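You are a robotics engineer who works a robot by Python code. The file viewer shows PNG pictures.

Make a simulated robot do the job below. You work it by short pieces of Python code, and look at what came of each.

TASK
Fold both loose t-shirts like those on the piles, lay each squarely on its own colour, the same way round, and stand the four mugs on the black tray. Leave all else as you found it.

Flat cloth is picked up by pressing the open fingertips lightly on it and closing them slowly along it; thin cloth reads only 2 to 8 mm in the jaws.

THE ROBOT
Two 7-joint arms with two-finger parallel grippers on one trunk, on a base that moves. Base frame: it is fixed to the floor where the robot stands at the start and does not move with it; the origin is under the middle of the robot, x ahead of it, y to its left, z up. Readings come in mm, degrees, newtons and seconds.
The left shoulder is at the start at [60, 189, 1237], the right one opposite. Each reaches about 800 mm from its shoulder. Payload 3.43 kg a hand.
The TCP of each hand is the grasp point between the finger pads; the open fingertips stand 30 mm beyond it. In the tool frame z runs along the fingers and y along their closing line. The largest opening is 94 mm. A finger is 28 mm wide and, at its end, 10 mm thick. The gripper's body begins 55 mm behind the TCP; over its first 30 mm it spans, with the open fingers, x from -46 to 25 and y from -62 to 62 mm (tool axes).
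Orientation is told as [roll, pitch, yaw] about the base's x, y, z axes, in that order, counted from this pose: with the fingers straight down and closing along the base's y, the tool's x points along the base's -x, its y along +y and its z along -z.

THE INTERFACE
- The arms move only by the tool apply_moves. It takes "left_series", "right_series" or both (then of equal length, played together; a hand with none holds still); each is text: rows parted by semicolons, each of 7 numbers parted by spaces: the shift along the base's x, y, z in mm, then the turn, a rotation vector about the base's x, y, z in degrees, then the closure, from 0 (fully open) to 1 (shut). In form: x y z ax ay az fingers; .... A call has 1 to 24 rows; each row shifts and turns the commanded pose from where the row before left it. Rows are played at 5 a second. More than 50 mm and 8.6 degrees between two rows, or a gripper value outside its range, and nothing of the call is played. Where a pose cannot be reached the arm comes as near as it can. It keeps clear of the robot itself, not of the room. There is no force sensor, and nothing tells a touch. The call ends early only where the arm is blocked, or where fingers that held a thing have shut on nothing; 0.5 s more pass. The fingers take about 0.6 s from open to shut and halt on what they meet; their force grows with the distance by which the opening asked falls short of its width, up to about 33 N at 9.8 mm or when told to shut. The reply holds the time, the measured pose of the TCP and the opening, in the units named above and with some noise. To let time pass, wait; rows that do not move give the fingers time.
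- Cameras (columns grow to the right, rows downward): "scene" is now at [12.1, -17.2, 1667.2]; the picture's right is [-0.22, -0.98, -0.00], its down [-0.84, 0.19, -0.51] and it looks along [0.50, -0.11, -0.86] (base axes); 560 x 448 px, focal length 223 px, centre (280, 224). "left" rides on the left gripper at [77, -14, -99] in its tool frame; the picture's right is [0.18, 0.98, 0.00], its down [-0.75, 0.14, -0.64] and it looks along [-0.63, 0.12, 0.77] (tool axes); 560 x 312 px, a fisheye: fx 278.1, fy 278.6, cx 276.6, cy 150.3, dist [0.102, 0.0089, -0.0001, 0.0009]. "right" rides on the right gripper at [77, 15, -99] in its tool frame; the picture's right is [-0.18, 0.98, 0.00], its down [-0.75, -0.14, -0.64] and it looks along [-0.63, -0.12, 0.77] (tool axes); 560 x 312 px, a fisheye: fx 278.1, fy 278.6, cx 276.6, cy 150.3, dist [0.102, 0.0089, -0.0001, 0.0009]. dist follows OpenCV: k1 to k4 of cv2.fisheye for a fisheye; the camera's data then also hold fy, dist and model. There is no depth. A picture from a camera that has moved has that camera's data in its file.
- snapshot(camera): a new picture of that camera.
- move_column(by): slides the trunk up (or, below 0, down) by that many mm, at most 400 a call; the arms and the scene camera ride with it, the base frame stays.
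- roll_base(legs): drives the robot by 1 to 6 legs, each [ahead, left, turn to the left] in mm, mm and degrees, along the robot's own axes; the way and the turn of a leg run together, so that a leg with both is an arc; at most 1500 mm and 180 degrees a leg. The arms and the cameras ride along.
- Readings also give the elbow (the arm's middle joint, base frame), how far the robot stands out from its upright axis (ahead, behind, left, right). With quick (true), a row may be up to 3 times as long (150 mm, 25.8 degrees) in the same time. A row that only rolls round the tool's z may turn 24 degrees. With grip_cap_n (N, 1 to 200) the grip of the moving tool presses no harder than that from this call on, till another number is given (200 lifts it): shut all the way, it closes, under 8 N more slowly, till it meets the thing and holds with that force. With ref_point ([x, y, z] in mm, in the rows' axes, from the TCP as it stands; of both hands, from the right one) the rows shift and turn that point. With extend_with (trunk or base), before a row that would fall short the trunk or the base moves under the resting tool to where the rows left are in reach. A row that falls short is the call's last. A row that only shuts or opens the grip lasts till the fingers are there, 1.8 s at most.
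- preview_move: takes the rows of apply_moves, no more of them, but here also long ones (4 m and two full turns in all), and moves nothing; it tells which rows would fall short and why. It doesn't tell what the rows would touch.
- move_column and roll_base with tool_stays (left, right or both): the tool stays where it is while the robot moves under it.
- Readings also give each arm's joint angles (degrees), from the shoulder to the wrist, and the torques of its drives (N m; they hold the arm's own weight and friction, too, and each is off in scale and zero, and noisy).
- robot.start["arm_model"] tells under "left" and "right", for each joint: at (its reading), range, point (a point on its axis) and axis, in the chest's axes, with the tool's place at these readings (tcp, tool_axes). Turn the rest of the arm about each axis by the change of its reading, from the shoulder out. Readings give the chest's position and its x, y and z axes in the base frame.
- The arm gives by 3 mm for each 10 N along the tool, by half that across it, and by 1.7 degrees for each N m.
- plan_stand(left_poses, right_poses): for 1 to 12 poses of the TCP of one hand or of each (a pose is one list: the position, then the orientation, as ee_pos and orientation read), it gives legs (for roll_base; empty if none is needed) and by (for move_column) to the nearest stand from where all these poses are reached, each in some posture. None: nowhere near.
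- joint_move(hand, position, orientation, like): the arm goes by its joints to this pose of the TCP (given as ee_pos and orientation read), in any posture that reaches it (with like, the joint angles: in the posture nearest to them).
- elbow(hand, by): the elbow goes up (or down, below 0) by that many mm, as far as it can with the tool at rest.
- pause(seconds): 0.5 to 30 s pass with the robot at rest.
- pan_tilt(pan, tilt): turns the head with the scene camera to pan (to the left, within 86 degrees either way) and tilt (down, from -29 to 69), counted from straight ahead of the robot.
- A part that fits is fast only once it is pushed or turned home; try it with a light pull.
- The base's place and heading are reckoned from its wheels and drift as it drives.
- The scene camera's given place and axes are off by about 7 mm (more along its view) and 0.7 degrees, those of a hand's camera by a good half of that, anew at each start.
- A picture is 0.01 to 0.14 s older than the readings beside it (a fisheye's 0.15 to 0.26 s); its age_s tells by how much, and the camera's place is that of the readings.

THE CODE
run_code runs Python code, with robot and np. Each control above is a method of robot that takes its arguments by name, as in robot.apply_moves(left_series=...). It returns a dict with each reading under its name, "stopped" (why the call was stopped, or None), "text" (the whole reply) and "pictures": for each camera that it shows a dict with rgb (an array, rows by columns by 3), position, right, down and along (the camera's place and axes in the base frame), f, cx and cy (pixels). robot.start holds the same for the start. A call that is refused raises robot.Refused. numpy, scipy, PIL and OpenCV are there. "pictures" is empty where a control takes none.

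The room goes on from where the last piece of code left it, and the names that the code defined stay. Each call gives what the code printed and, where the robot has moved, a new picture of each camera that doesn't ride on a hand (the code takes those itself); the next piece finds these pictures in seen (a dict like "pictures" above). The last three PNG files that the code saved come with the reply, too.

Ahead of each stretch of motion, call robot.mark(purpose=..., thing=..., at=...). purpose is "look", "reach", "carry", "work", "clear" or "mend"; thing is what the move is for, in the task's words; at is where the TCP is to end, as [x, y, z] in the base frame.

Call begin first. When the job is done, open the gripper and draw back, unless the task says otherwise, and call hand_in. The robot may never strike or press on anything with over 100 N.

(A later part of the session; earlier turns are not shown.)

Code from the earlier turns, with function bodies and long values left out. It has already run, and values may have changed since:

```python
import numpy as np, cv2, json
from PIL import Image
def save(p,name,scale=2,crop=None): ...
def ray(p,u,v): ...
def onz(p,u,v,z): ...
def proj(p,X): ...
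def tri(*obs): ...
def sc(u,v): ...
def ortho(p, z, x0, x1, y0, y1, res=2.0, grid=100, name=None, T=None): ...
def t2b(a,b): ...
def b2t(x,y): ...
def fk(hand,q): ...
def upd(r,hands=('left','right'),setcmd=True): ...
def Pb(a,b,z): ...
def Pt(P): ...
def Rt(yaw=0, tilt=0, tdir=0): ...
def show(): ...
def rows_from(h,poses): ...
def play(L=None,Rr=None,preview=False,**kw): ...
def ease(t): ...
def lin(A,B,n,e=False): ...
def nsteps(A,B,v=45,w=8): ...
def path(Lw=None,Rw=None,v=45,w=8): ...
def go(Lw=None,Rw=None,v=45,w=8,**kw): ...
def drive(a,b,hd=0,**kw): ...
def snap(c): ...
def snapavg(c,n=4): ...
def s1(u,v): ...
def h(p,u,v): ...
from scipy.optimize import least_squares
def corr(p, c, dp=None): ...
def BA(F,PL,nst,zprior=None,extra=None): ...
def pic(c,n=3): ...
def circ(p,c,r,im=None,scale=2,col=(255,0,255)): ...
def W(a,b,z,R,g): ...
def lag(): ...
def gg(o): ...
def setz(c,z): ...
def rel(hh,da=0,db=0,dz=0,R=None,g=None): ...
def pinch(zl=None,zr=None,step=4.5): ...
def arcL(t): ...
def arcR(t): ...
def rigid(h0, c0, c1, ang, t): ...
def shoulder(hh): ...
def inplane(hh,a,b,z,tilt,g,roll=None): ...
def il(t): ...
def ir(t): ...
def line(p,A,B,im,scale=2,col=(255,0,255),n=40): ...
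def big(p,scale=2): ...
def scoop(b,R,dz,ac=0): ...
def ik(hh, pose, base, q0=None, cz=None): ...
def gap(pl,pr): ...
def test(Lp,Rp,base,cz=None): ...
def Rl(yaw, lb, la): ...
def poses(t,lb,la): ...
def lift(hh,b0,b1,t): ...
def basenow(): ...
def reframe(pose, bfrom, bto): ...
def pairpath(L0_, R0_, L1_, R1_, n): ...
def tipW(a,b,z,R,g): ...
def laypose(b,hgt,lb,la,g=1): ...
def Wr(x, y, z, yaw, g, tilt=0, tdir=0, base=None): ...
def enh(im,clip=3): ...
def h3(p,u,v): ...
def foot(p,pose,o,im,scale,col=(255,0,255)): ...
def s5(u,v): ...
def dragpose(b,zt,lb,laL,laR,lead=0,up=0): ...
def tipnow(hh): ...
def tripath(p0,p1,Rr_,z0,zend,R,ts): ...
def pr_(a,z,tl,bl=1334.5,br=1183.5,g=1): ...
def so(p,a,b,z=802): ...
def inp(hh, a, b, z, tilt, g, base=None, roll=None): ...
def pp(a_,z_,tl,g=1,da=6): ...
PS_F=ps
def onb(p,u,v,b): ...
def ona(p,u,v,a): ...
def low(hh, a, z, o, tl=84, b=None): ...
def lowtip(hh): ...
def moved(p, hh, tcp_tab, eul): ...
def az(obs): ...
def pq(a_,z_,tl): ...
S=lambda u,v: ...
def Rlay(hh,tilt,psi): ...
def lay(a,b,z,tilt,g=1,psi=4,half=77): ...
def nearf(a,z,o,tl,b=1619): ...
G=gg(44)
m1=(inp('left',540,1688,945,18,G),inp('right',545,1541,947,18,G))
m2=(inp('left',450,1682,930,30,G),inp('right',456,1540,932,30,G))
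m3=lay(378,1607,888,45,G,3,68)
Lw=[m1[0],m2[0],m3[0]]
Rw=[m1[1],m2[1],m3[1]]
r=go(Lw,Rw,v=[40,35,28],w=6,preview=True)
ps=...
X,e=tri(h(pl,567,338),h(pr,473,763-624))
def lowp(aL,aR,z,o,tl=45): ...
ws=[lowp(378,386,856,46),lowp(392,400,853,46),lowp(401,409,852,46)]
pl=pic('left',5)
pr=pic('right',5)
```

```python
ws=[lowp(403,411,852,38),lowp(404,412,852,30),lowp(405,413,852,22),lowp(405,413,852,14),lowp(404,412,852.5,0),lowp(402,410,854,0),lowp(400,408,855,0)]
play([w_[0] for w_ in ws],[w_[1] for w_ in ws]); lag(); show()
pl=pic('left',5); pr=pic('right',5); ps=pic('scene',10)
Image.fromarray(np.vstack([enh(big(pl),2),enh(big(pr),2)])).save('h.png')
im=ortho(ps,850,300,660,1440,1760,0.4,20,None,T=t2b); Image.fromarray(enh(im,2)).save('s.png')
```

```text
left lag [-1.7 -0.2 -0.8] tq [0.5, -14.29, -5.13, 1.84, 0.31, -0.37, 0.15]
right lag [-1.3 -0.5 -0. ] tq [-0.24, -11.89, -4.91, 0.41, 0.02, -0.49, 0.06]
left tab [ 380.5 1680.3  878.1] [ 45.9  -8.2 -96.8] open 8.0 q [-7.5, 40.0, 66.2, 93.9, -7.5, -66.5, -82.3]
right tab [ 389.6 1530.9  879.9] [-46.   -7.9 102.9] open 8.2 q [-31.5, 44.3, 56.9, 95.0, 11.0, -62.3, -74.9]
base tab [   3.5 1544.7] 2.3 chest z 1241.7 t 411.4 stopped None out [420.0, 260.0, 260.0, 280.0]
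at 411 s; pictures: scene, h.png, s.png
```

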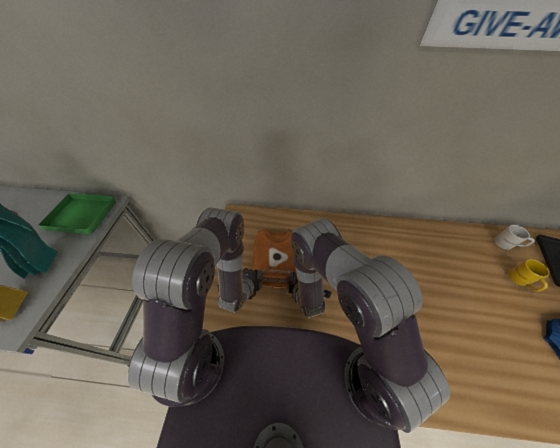

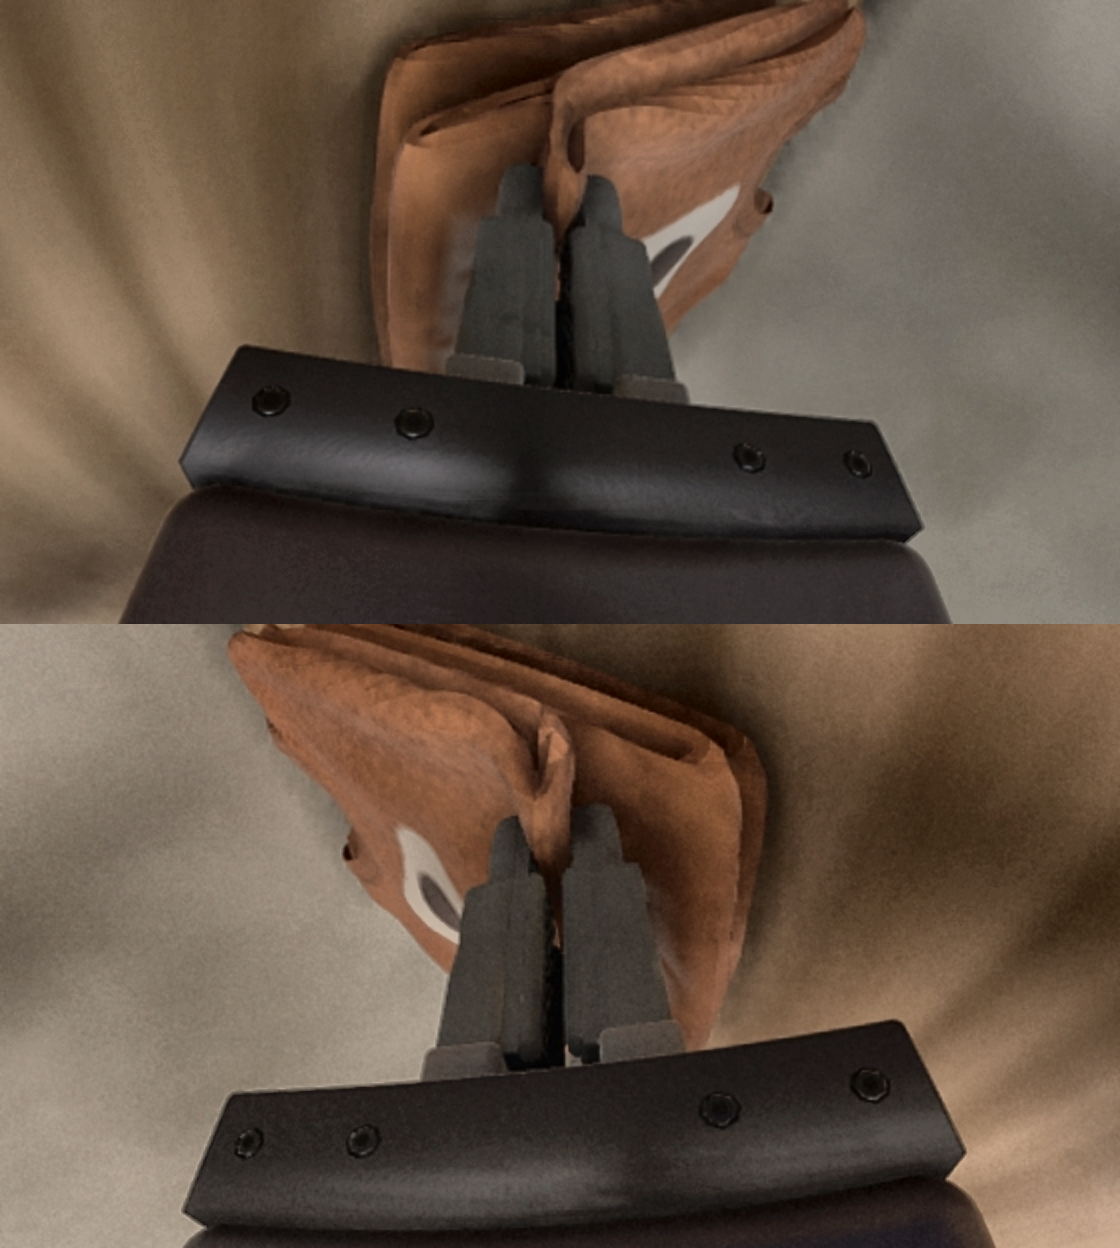

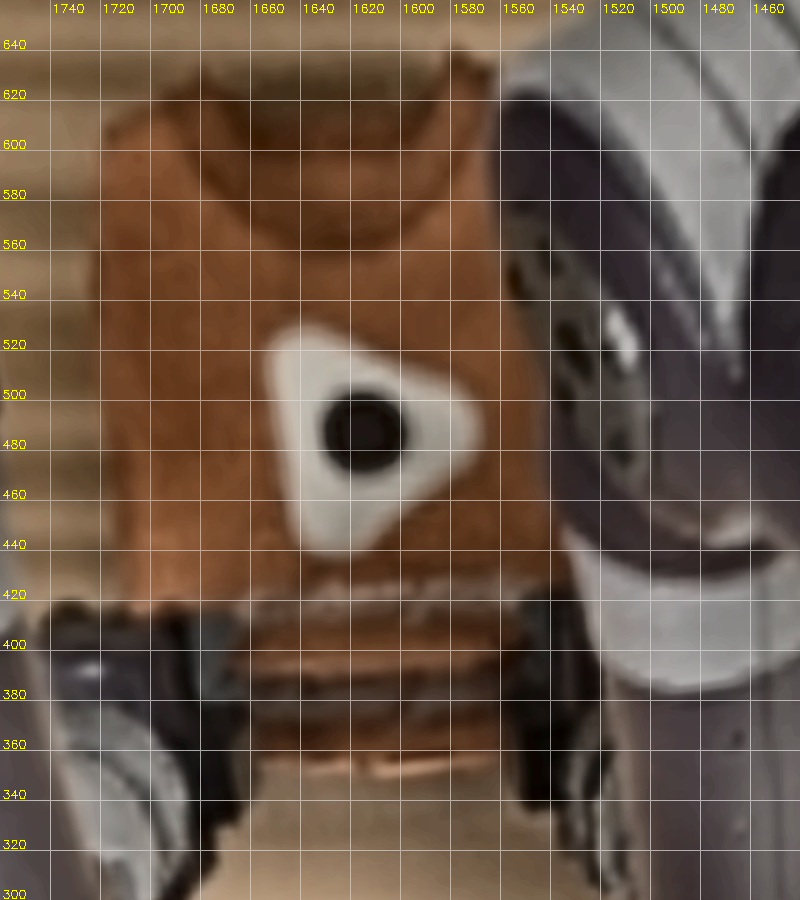

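```python
robot.mark(purpose='mend',thing='orange t-shirt, draw it square on the pile',at=Pb(355,1680,874).round().tolist())
ws=[lowp(388,395,855,0,48),lowp(376,381,854,0,52)]
r=go([w_[0] for w_ in ws],[w_[1] for w_ in ws],v=6,preview=True)
if 'every row' in r['text']:
    go([w_[0] for w_ in ws],[w_[1] for w_ in ws],v=6); lag()
    pl=pic('left',5); pr=pic('right',5); ps=pic('scene',10)
    Image.fromarray(np.vstack([enh(big(pl),2),enh(big(pr),2)])).save('h.png')
    im=ortho(ps,850,300,660,1440,1760,0.4,20,None,T=t2b); Image.fromarray(enh(im,2)).save('s.png')
```

```text
every row is in reach
left lag [-2.1 -0.4 -0.1] tq [0.73, -13.34, -4.4, 2.09, 0.32, -0.55, 0.12]
right lag [-0.8 -1.3 -0.5] tq [0.5, -10.98, -3.73, 1.07, 0.12, -0.85, -0.01]
at 414 s; pictures: scene, h.png, s.png
```

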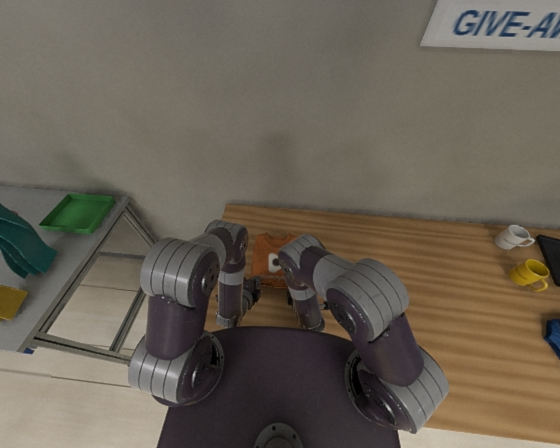

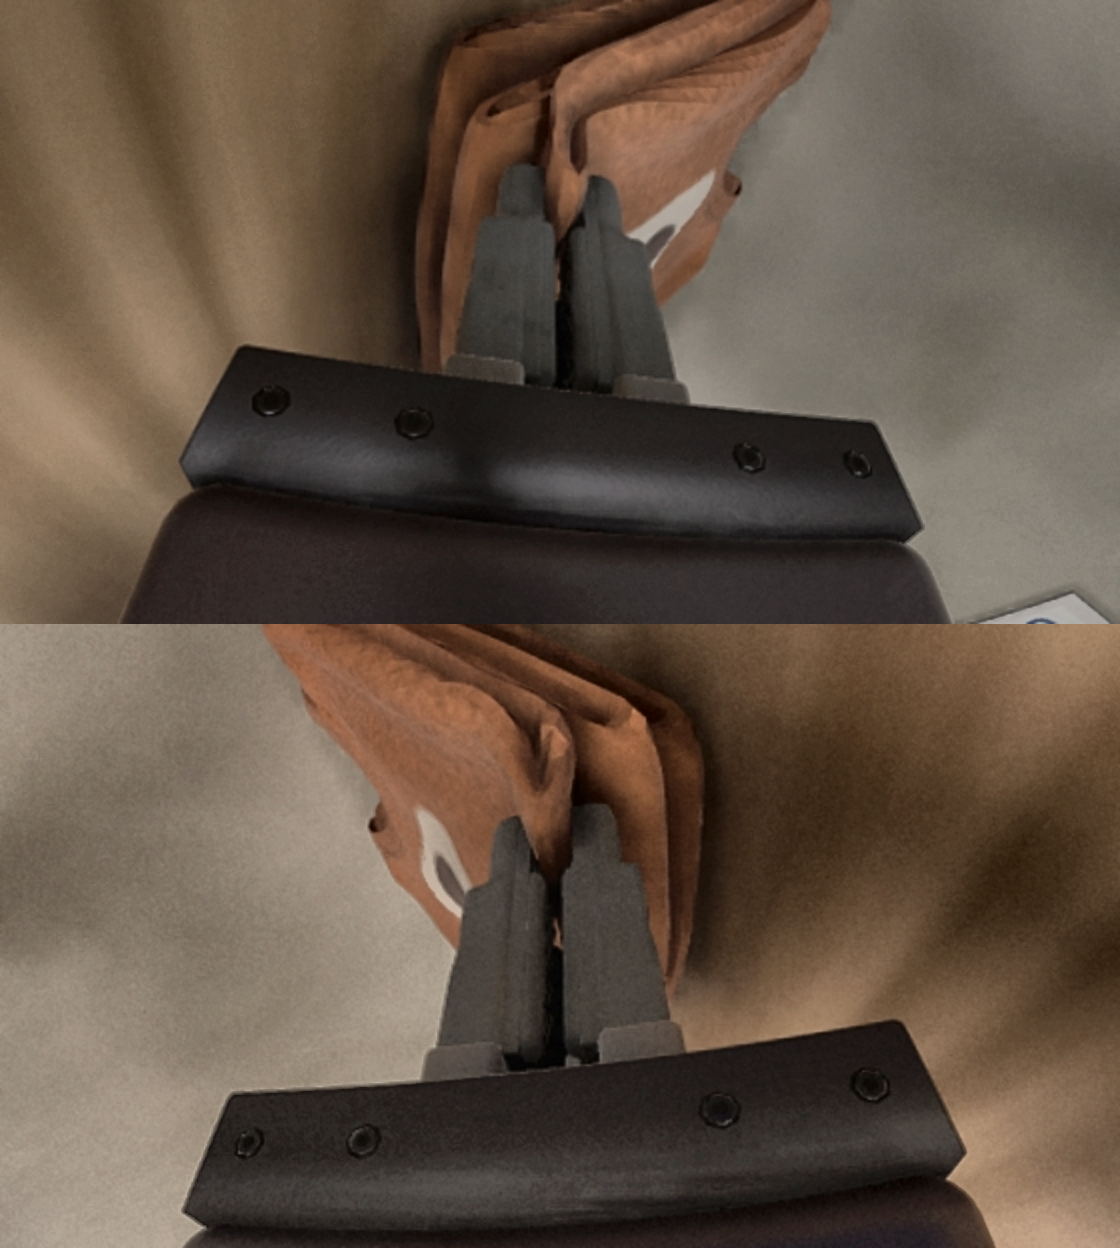

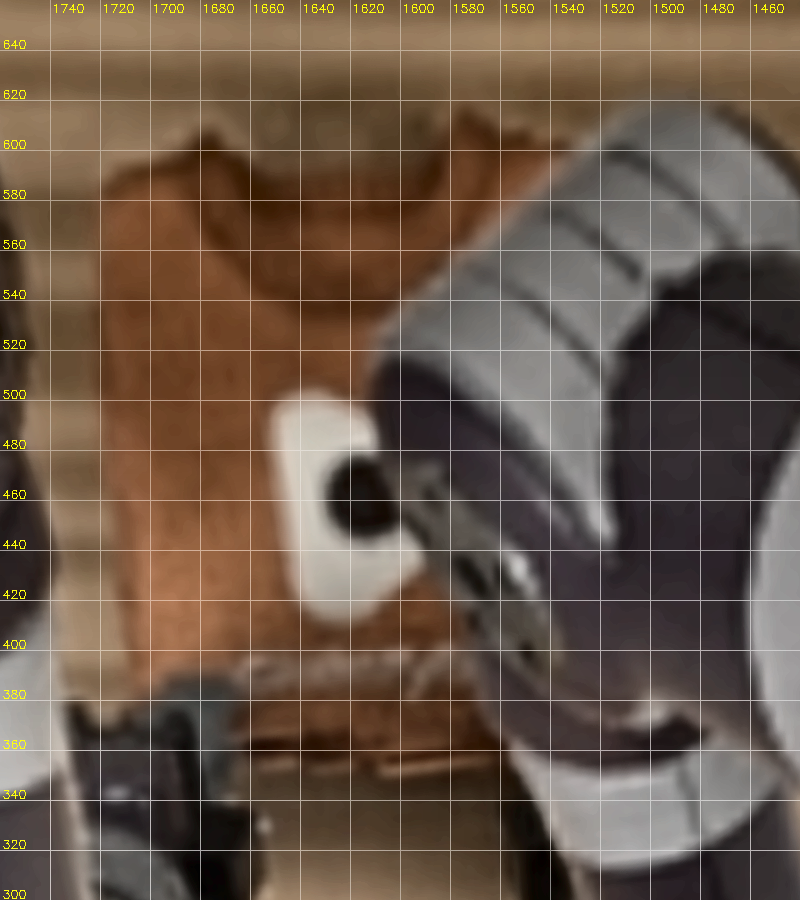

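```python
robot.mark(purpose='clear',thing='orange t-shirt, let go of the crease',at=Pb(320,1760,1010).round().tolist())
ws=[lowp(371,376,854,18,52),lowp(361,366,854,34,52),lowp(346,351,858,46,50),lowp(335,340,900,56,40)]
Lw=[w_[0] for w_ in ws]; Rw=[w_[1] for w_ in ws]
def inr(hh,x,y,z,tl,g,roll=None):
    p=Pt(Wr(x,y,z,0,g)[0]); return inp(hh,p[0],p[1],z,tl,g,roll=roll)
Lw+=[inr('left',335,190,950,18,gg(70)),inr('left',320,250,990,0,0)]
Rw+=[inr('right',380,-110,955,20,gg(70),roll=70),inr('right',440,-250,985,20,0,roll=20)]
r=go(Lw,Rw,v=[10,12,16,30,45,45],preview=True)
if 'every row' in r['text']:
    go(Lw,Rw,v=[10,12,16,30,45,45]); show()
    pl=pic('left',5); pr=pic('right',5); ps=pic('scene',16); PS_H=ps
    Image.fromarray(np.vstack([enh(big(pl),2),enh(big(pr),2)])).save('h.png')
    im=ortho(ps,860,300,660,1440,1760,0.4,20,None,T=t2b); Image.fromarray(enh(im,2)).save('s.png')
```

```text
left hand would fall short: row 4, 5, 6, 7, 8, 9, 10, 11, 12, 13, 14, 15, 16, 17, 18 (row 4: the arm would meet the robot's body; short by 19.0 mm and 4.0 degrees; another posture of the arm reaches the last pose; with extend_with the robot looks for a place from which the rows are in reach)
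right hand would fall short: row 4, 5 (row 4: the arm would meet the robot's body; short by 19.0 mm and 4.0 degrees; another posture of the arm reaches the last pose; with extend_with the robot looks for a place from which the rows are in reach)
at 414 s; pictures: scene
```

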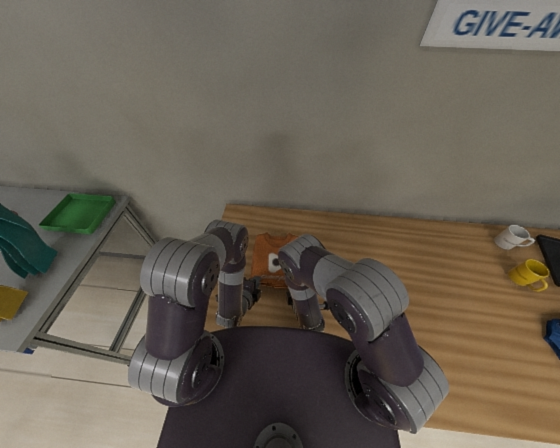

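```python
ws=[lowp(371,376,854,18,49),lowp(362,367,854,34,45),lowp(349,354,855,44,38),lowp(338,343,872,50,31),lowp(338,343,915,56,22)]
Lw=[w_[0] for w_ in ws]; Rw=[w_[1] for w_ in ws]
Lw+=[inr('left',350,200,955,10,gg(70)),inr('left',350,270,975,0,0)]
Rw+=[inr('right',395,-110,960,18,gg(70),roll=70),inr('right',450,-250,985,20,0,roll=20)]
vv=[10,12,16,20,35,45,45]
r=go(Lw,Rw,v=vv,preview=True)
if 'every row' in r['text']:
    go(Lw,Rw,v=vv); show()
    pl=pic('left',5); pr=pic('right',5); ps=pic('scene',16); PS_H=ps
    Image.fromarray(np.vstack([enh(big(pl),2),enh(big(pr),2)])).save('h.png')
    im=ortho(ps,860,300,660,1440,1760,0.4,20,None,T=t2b); Image.fromarray(enh(im,2)).save('s.png')
```

```text
every row is in reach
left tab [ 341.  1827.8 1005.2] [  0.2  -0.1 -72.2] open 94.1 q [15.7, 36.5, 3.7, 130.4, 0.8, 9.2, -91.2]
right tab [ 452.4 1313.6 1012.8] [ -7.1 -18.9  14.4] open 94.1 q [8.8, 18.8, 37.6, 106.6, 1.3, -3.2, -21.0]
base tab [   3.5 1544.7] 2.3 chest z 1245.4 t 418.1 stopped None out [480.0, 260.0, 370.0, 310.0]
at 418 s; pictures: scene, h.png, s.png
```

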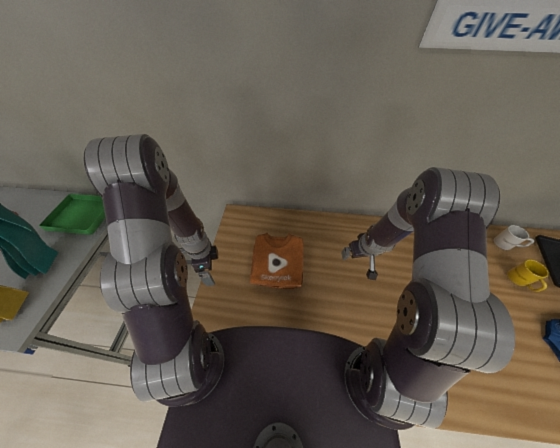

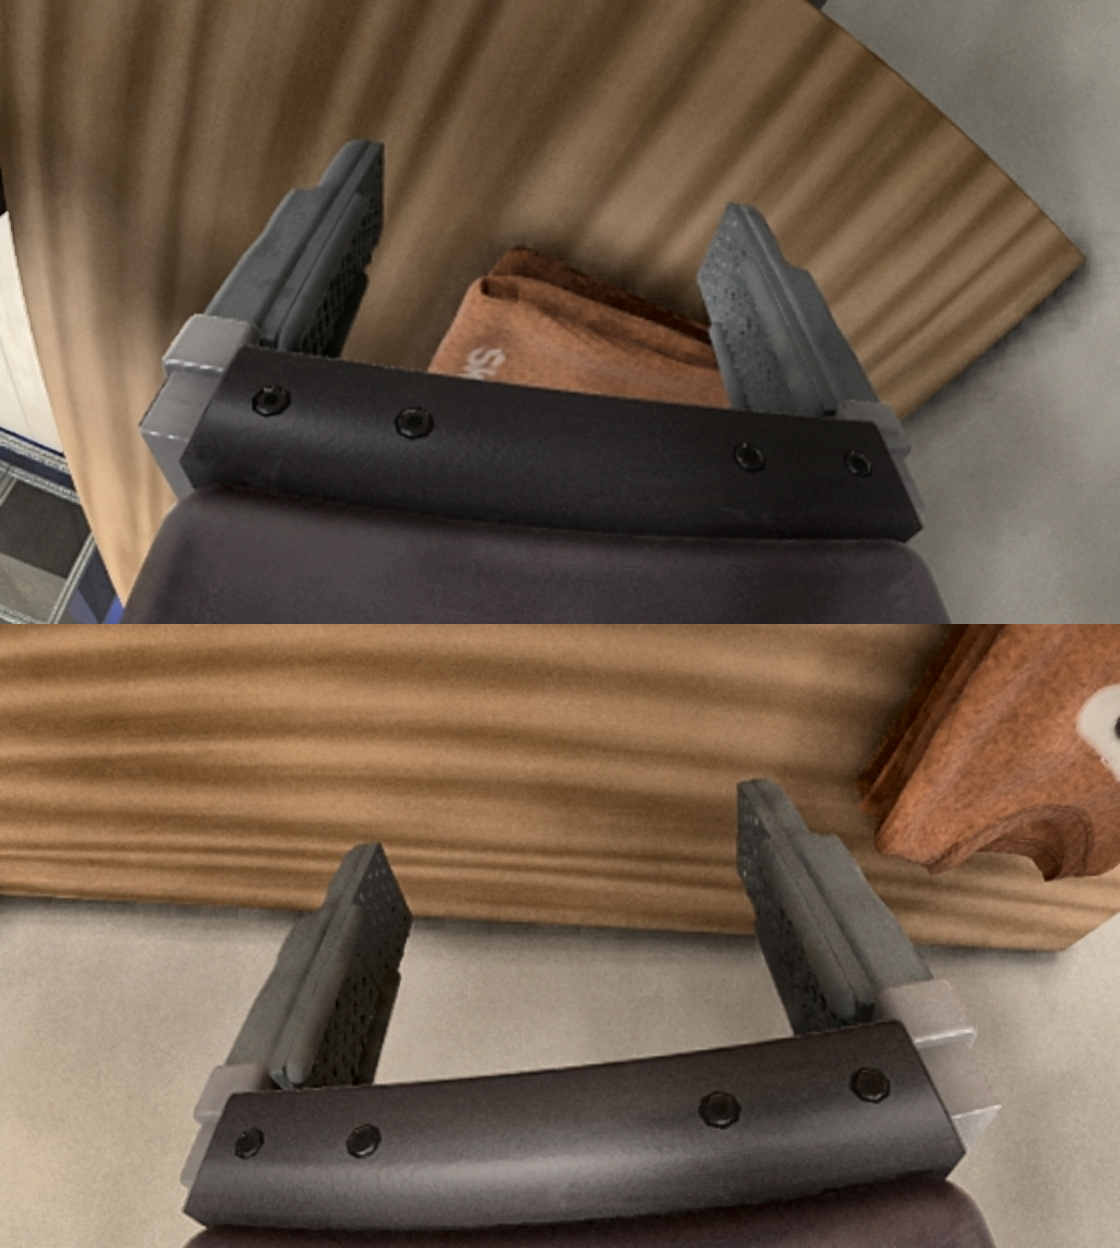

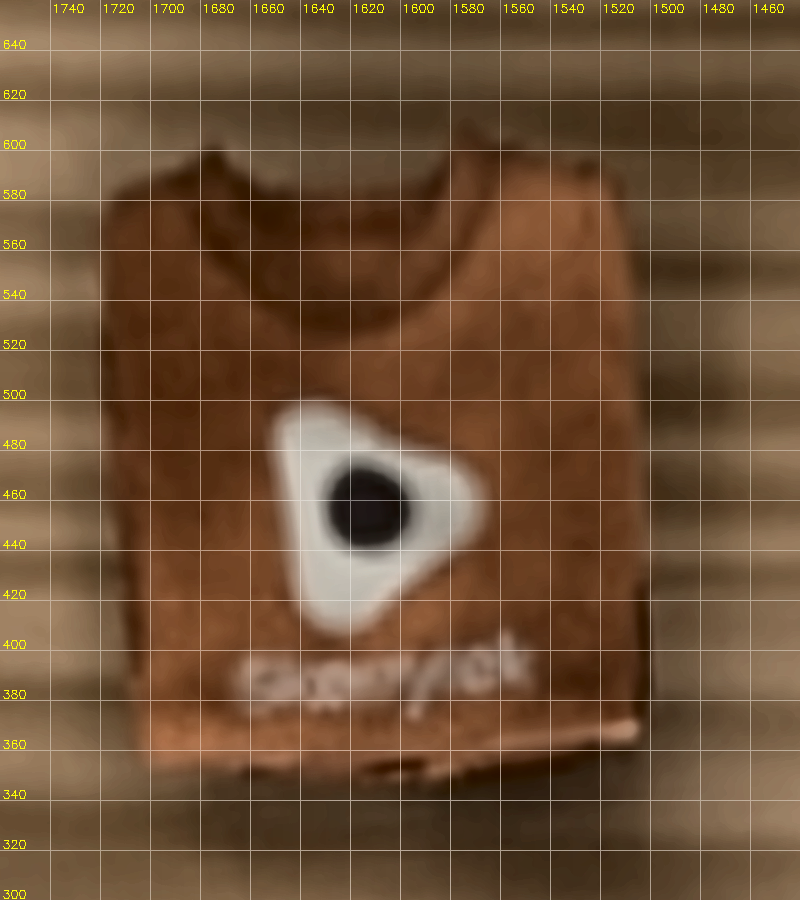

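```python
i1=ortho(PS_H,885,350,850,250,750,0.8,50,None,T=t2b); i2=ortho(PS_F,885,50,850,-50,750,1.28,50,None,T=t2b)
Image.fromarray(np.hstack([enh(i1,2),enh(i2,2)[:i1.shape[0]]])).save('o.png')
save(PS_H,'s.png',10,crop=(485,210,560,310)); save(PS_F,'h.png',7,crop=(395,135,560,260))
```

```text
at 418 s; pictures: o.png, s.png, h.png
```

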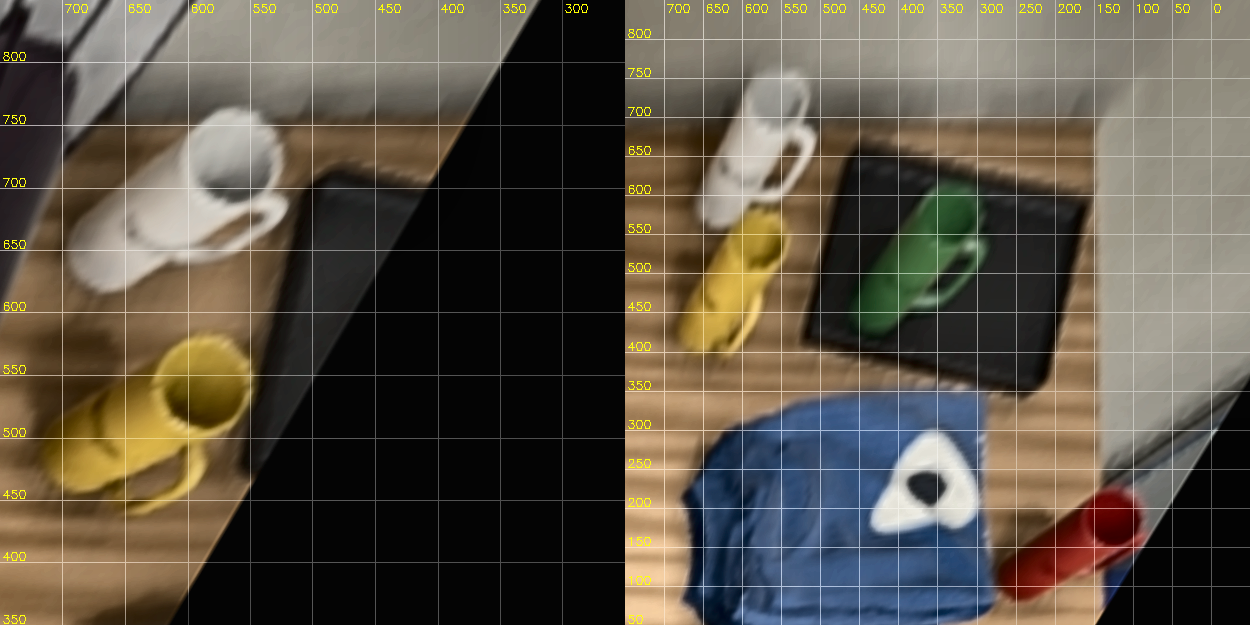

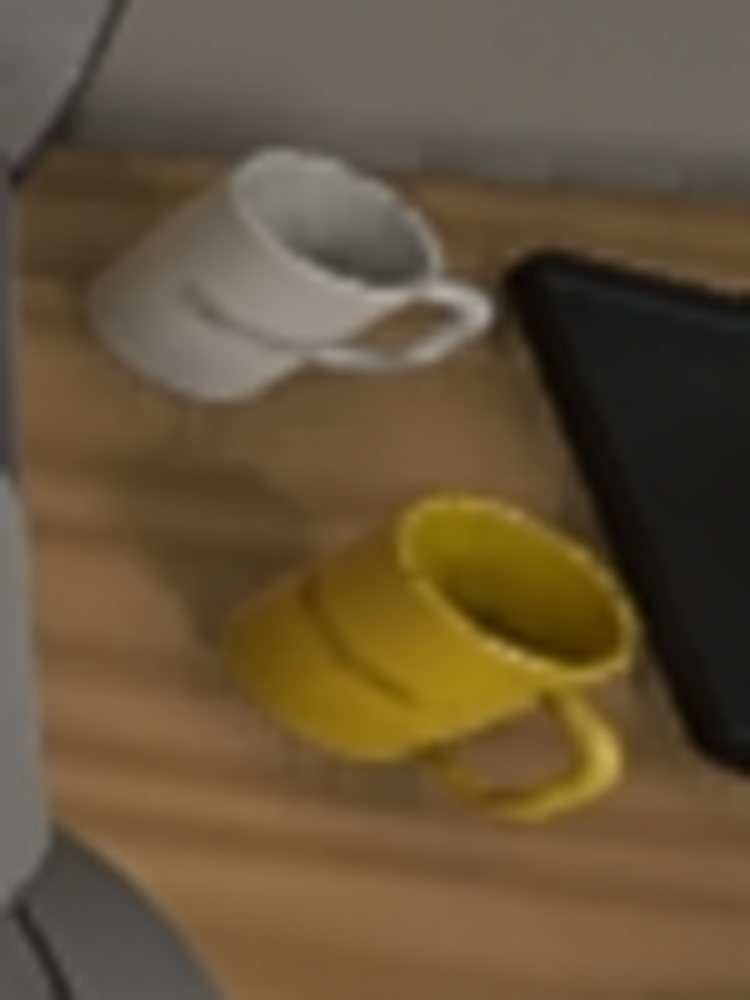

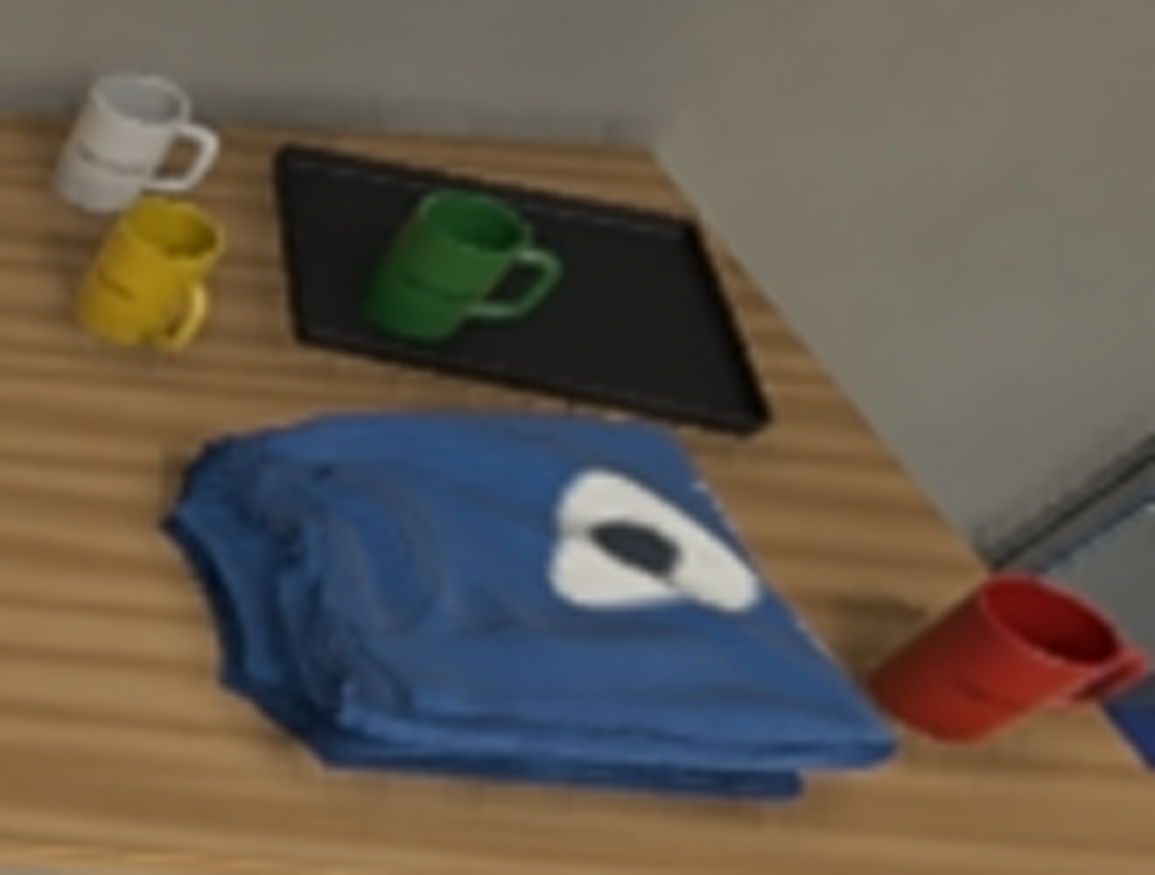

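```python
robot.mark(purpose='reach',thing='white mug',at=Pb(720,560,875).round().tolist())
r=drive(-30,600,22); print(r['stopped'])
r=robot.pan_tilt(pan=-38,tilt=56); upd(r); show()
pr=pic('right',6); ps=pic('scene',16); PS_I=ps
save(ps,'s.png',2); save(enh(pr['rgb'],2),'h.png',2)
im=ortho(ps,886,50,850,0,750,0.8,50,None,T=t2b); Image.fromarray(enh(im,2)).save('o.png')
```

```text
None
left tab [ 198.5  951.4 1004.7] [  0.2  -0.1 -51.6] open 94.1 q [15.8, 36.5, 3.7, 130.5, 0.6, 9.1, -91.2]
right tab [ 485.4  509.2 1012.5] [ -7.2 -18.8  35.3] open 94.1 q [8.8, 19.1, 37.2, 106.9, 3.6, -3.4, -23.3]
base tab [-20.8 565.8] 23.4 chest z 1245.5 t 424.5 stopped None out [480.0, 250.0, 370.0, 310.0]
at 424 s; pictures: scene, s.png, h.png, o.png
```

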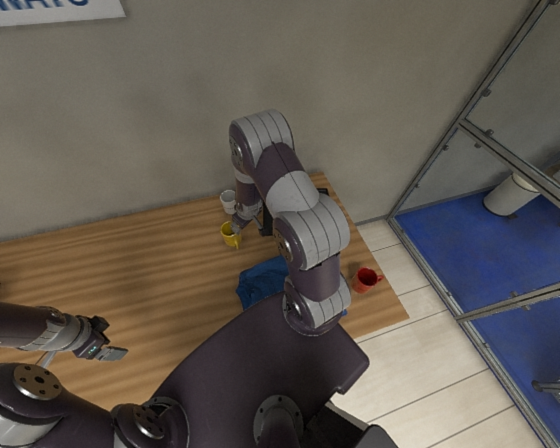

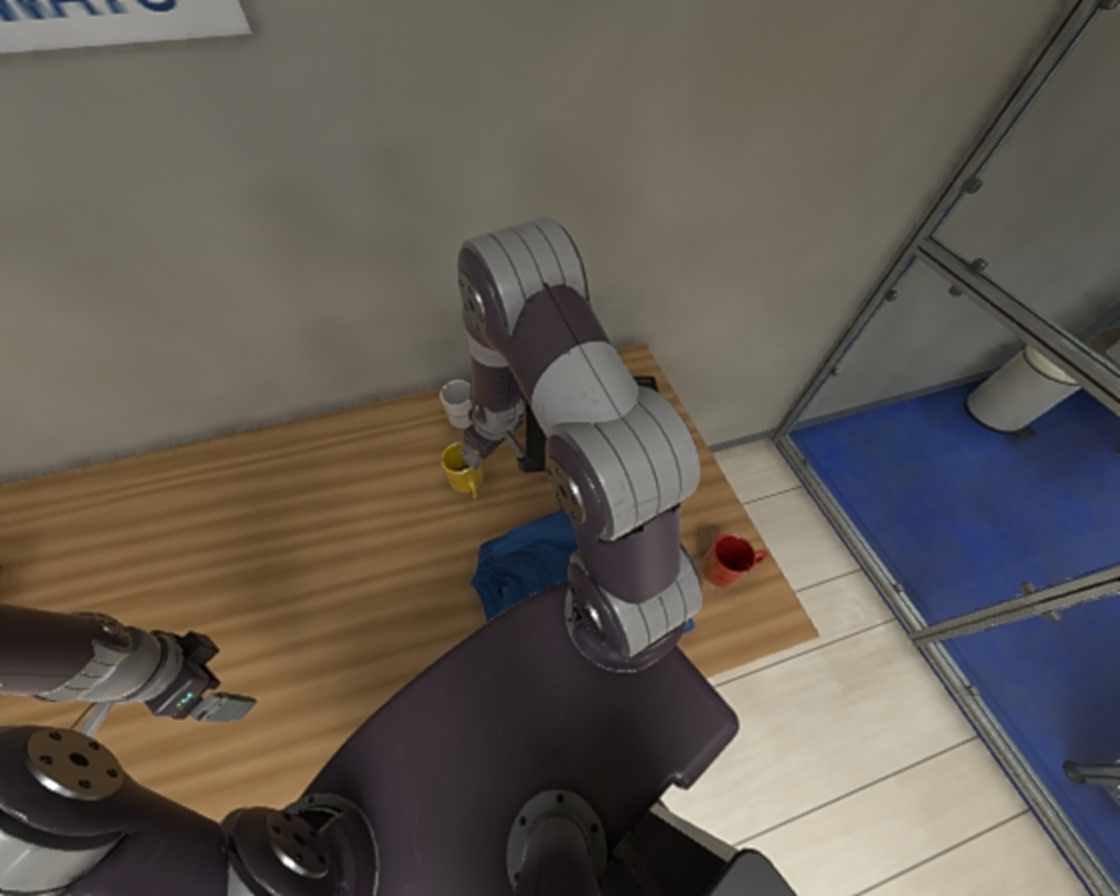

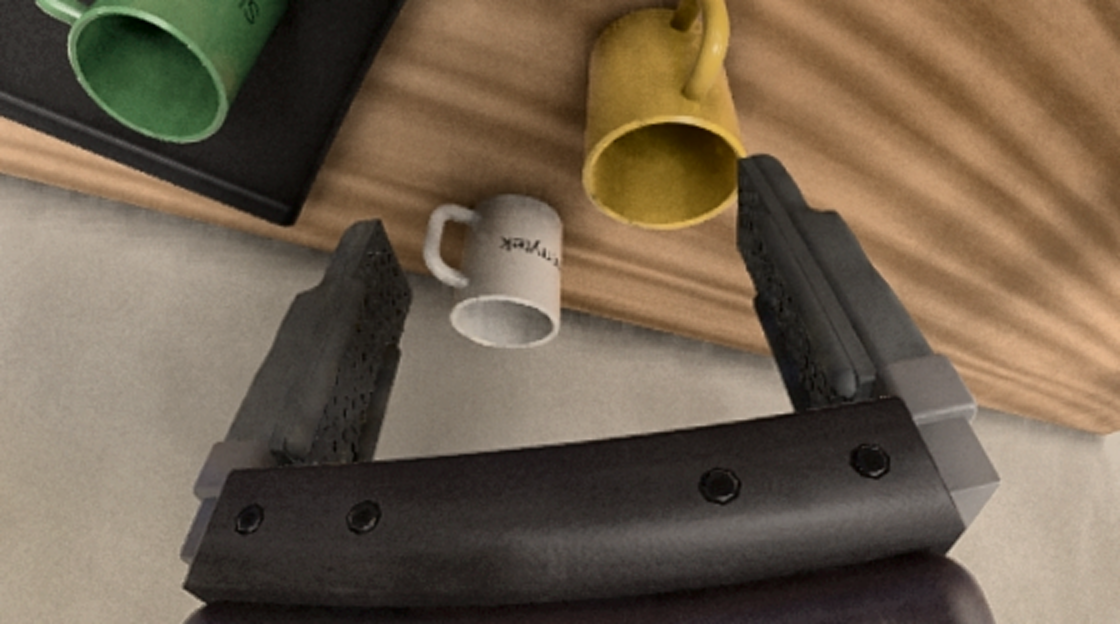

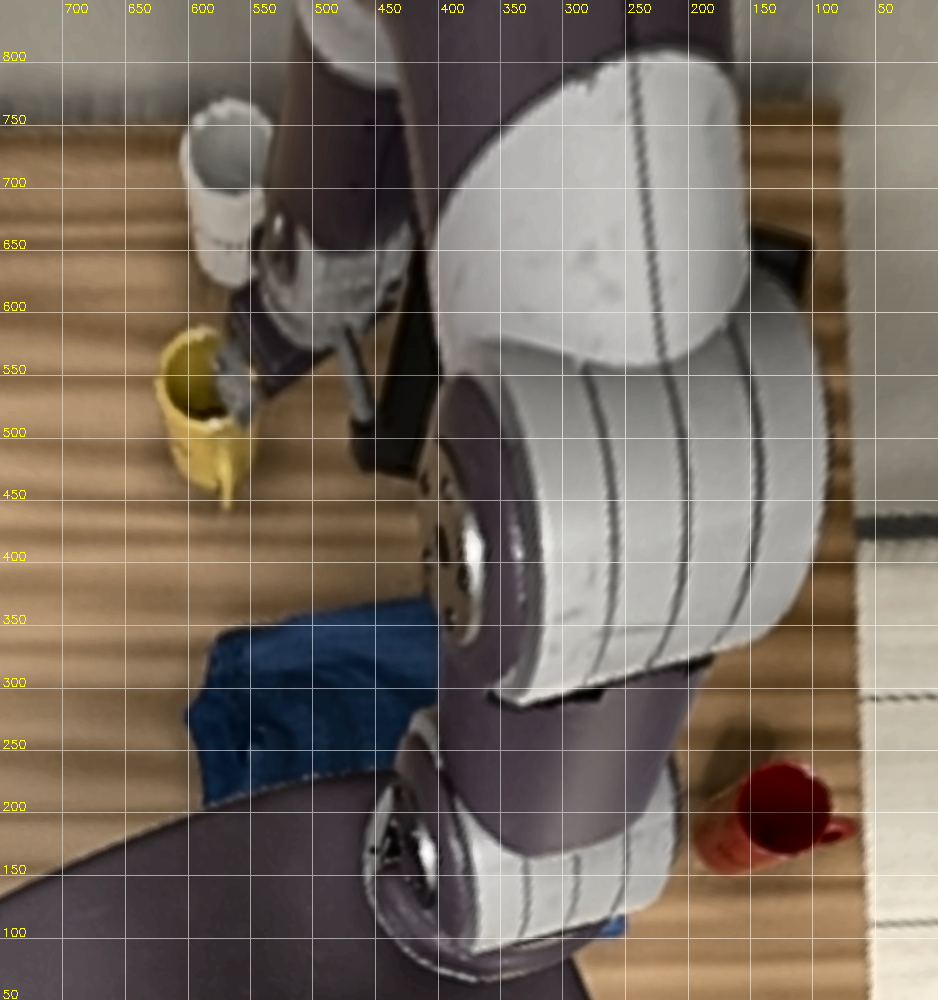

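```python
pr=pic('right',10); PR_I=pr
def fitrim(p,pts,z=None,r=None,z0=890):
    def f(x):
        zz=z if z is not None else x[2]; rr=r if r is not None else x[3]
        Q=np.array([Pt(onz(*h(p,u,v),zz))[:2] for u,v in pts]); return np.r_[np.hypot(*(Q-x[:2]).T)-rr,1e-3*(x[2]-z0),1e-3*(x[3]-40)]
    c=np.mean([Pt(onz(*h(p,u,v),z0))[:2] for u,v in pts],0)
    s=least_squares(f,[c[0],c[1],z0,40]); return s.x.round(1),np.abs(s.fun).max().round(1)
im=ortho(pr,891,440,820,250,680,0.4,20,None,T=t2b); Image.fromarray(enh(im,2)).save('o.png')
im=ortho(pr,818,440,840,150,680,0.5,20,None,T=t2b); Image.fromarray(enh(im,3)).save('s.png')
Wp=[(450,318),(460,301),(490,295),(530,303),(559,328),(548,343),(515,348),(475,341)]
Yp=[(583,178),(600,139),(650,116),(700,118),(737,145),(727,207),(675,228),(615,219)]
Gp=[(68,48),(78,18),(115,6),(175,29),(220,75),(226,115),(190,142),(130,128),(85,90)]
for nm,pts in(('white',Wp),('yellow',Yp),('green',Gp)): print(nm,fitrim(pr,pts,z=891),fitrim(pr,pts,r=40))
print(Pt(pr['position']).round())
```

```text
white (array([735.7, 568.2, 890. ,  40.7]), np.float64(1.7)) (array([729.1, 566.4, 894.5,  40. ]), np.float64(1.7))
yellow (array([551.5, 588.4, 890. ,  40.1]), np.float64(1.0)) (array([551. , 588.1, 891.5,  40. ]), np.float64(1.0))
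green (array([590.9, 338.3, 890. ,  41.5]), np.float64(0.8)) (array([583.6, 343. , 897.7,  40. ]), np.float64(0.8))
[ 385.  471. 1079.]
at 424 s; pictures: o.png, s.png
```

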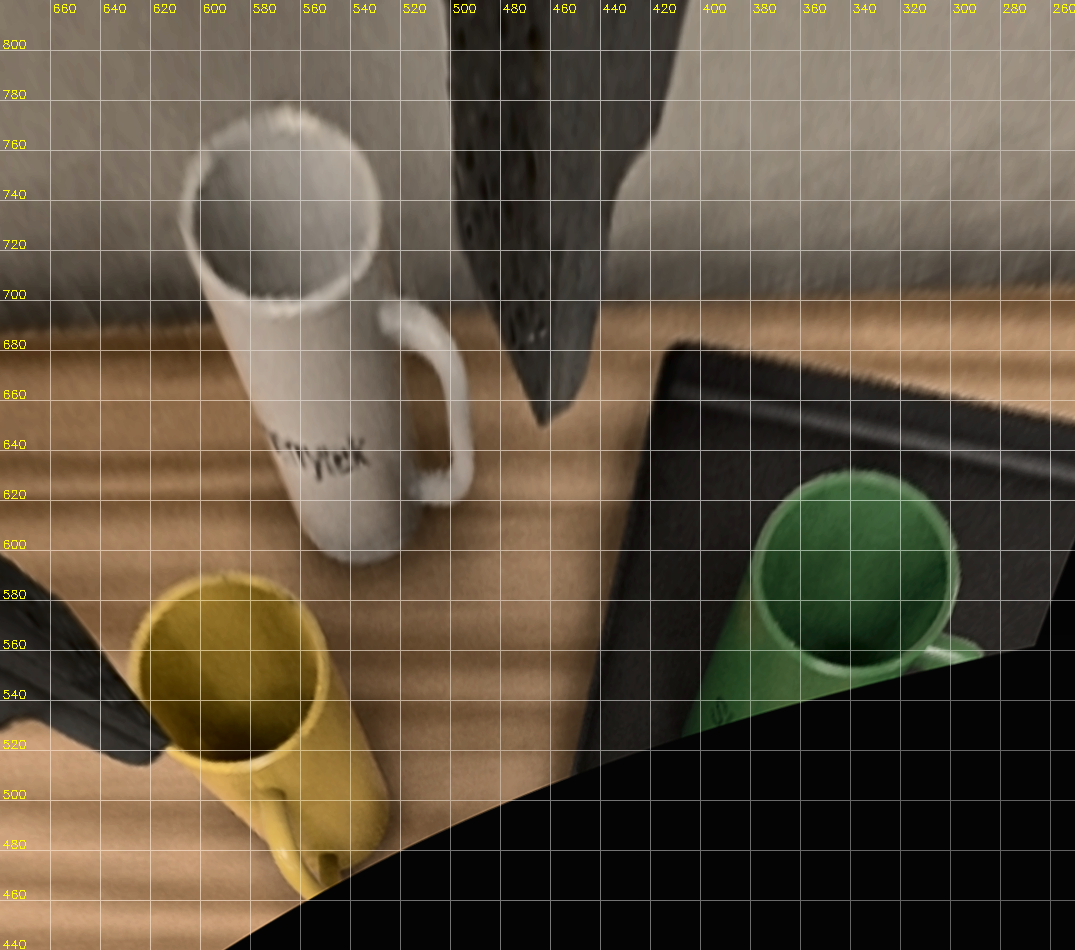

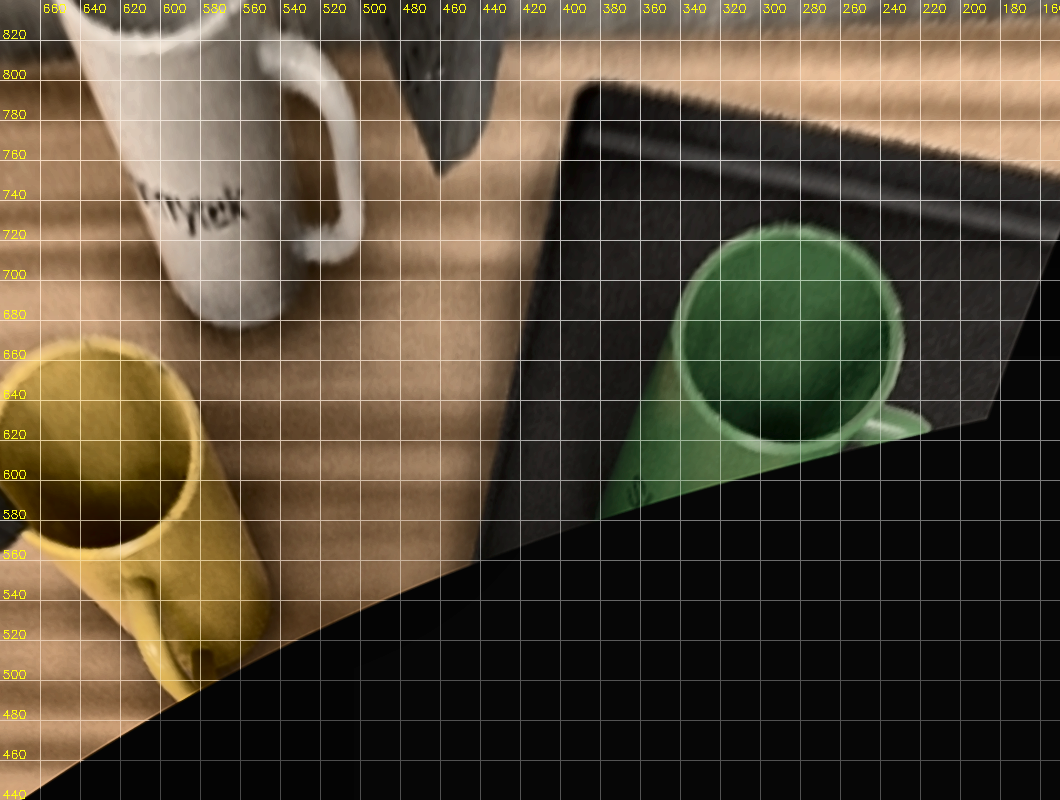

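```python
bN=basenow(); print(shoulder('right').round())
def mugpose(a,b,z,dr,tl,g,back=0):
    R=Rt(dr,tl,dr); return (Pb(a,b,z)-back*R.apply([0,0,-1.]),R,g)
for nm,p in [('white',mugpose(733,567,878,28,25,0)),('white22',mugpose(733,567,878,28,22,0)),('white up',mugpose(720,560,990,25,25,0)),('FL',mugpose(704,323,881,5,25,0)),('FL up',mugpose(700,330,930,5,25,0)),('FR',mugpose(670,172,881,-23,18,0)),('NR',mugpose(553,188,881,-27,5,0)),('yellow',mugpose(551,588,877,15,5,0)),('red',mugpose(205,125,877,-70,10,0)),('red18',mugpose(205,125,877,-70,18,0))]:
    e,q,_=ik('right',p,bN); print(nm,round(e,1),q.round().tolist())
robot.mark(purpose='reach',thing='white mug',at=Pb(733,567,878).round().tolist())
Rw=[mugpose(733,567,878,28,25,0,85)]
r=go(None,Rw,v=45,preview=True)
if 'every row' in r['text']:
    go(None,Rw,v=45); show()
    pr=pic('right',8); save(enh(pr['rgb'],2),'h.png',2)
    im=ortho(pr,892,640,820,480,660,0.25,10,None,T=t2b); Image.fromarray(enh(im,2)).save('o.png')
```

```text
[ 111.  415. 1246.]
white 0.0 [12.0, 95.0, 1.0, 28.0, 13.0, 33.0, -26.0]
white22 0.6 [12.0, 107.0, -12.0, 20.0, 9.0, 44.0, -21.0]
white up 0.0 [12.0, 64.0, 16.0, 47.0, 12.0, 29.0, -22.0]
FL 0.0 [34.0, 74.0, 21.0, 42.0, 20.0, 20.0, -33.0]
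FL up 0.0 [34.0, 63.0, 25.0, 49.0, 19.0, 20.0, -32.0]
FR 0.0 [47.0, 85.0, 8.0, 36.0, 0.0, 33.0, -1.0]
NR 0.0 [51.0, 63.0, 25.0, 59.0, -0.0, 29.0, -0.0]
yellow 0.0 [2.0, 59.0, 29.0, 64.0, -1.0, 24.0, 8.0]
red 0.0 [96.0, 35.0, 52.0, 97.0, -1.0, -13.0, -1.0]
red18 0.0 [96.0, 33.0, 57.0, 98.0, -1.0, -26.0, -1.0]
every row is in reach
left tab [ 197.6  951.  1005. ] [  0.2  -0.1 -51.6] open 94.1 q [15.9, 37.8, -2.2, 134.1, 0.6, 10.0, -91.2]
right tab [700.8 549.4 955.1] [ -0.  -24.9  28.1] open 94.1 q [12.7, 57.8, 29.5, 43.8, 16.9, 25.9, -31.4]
base tab [-20.7 565.7] 23.4 chest z 1236.4 t 426.3 stopped None out [690.0, 250.0, 370.0, 360.0]
at 426 s; pictures: scene, h.png, o.png
```

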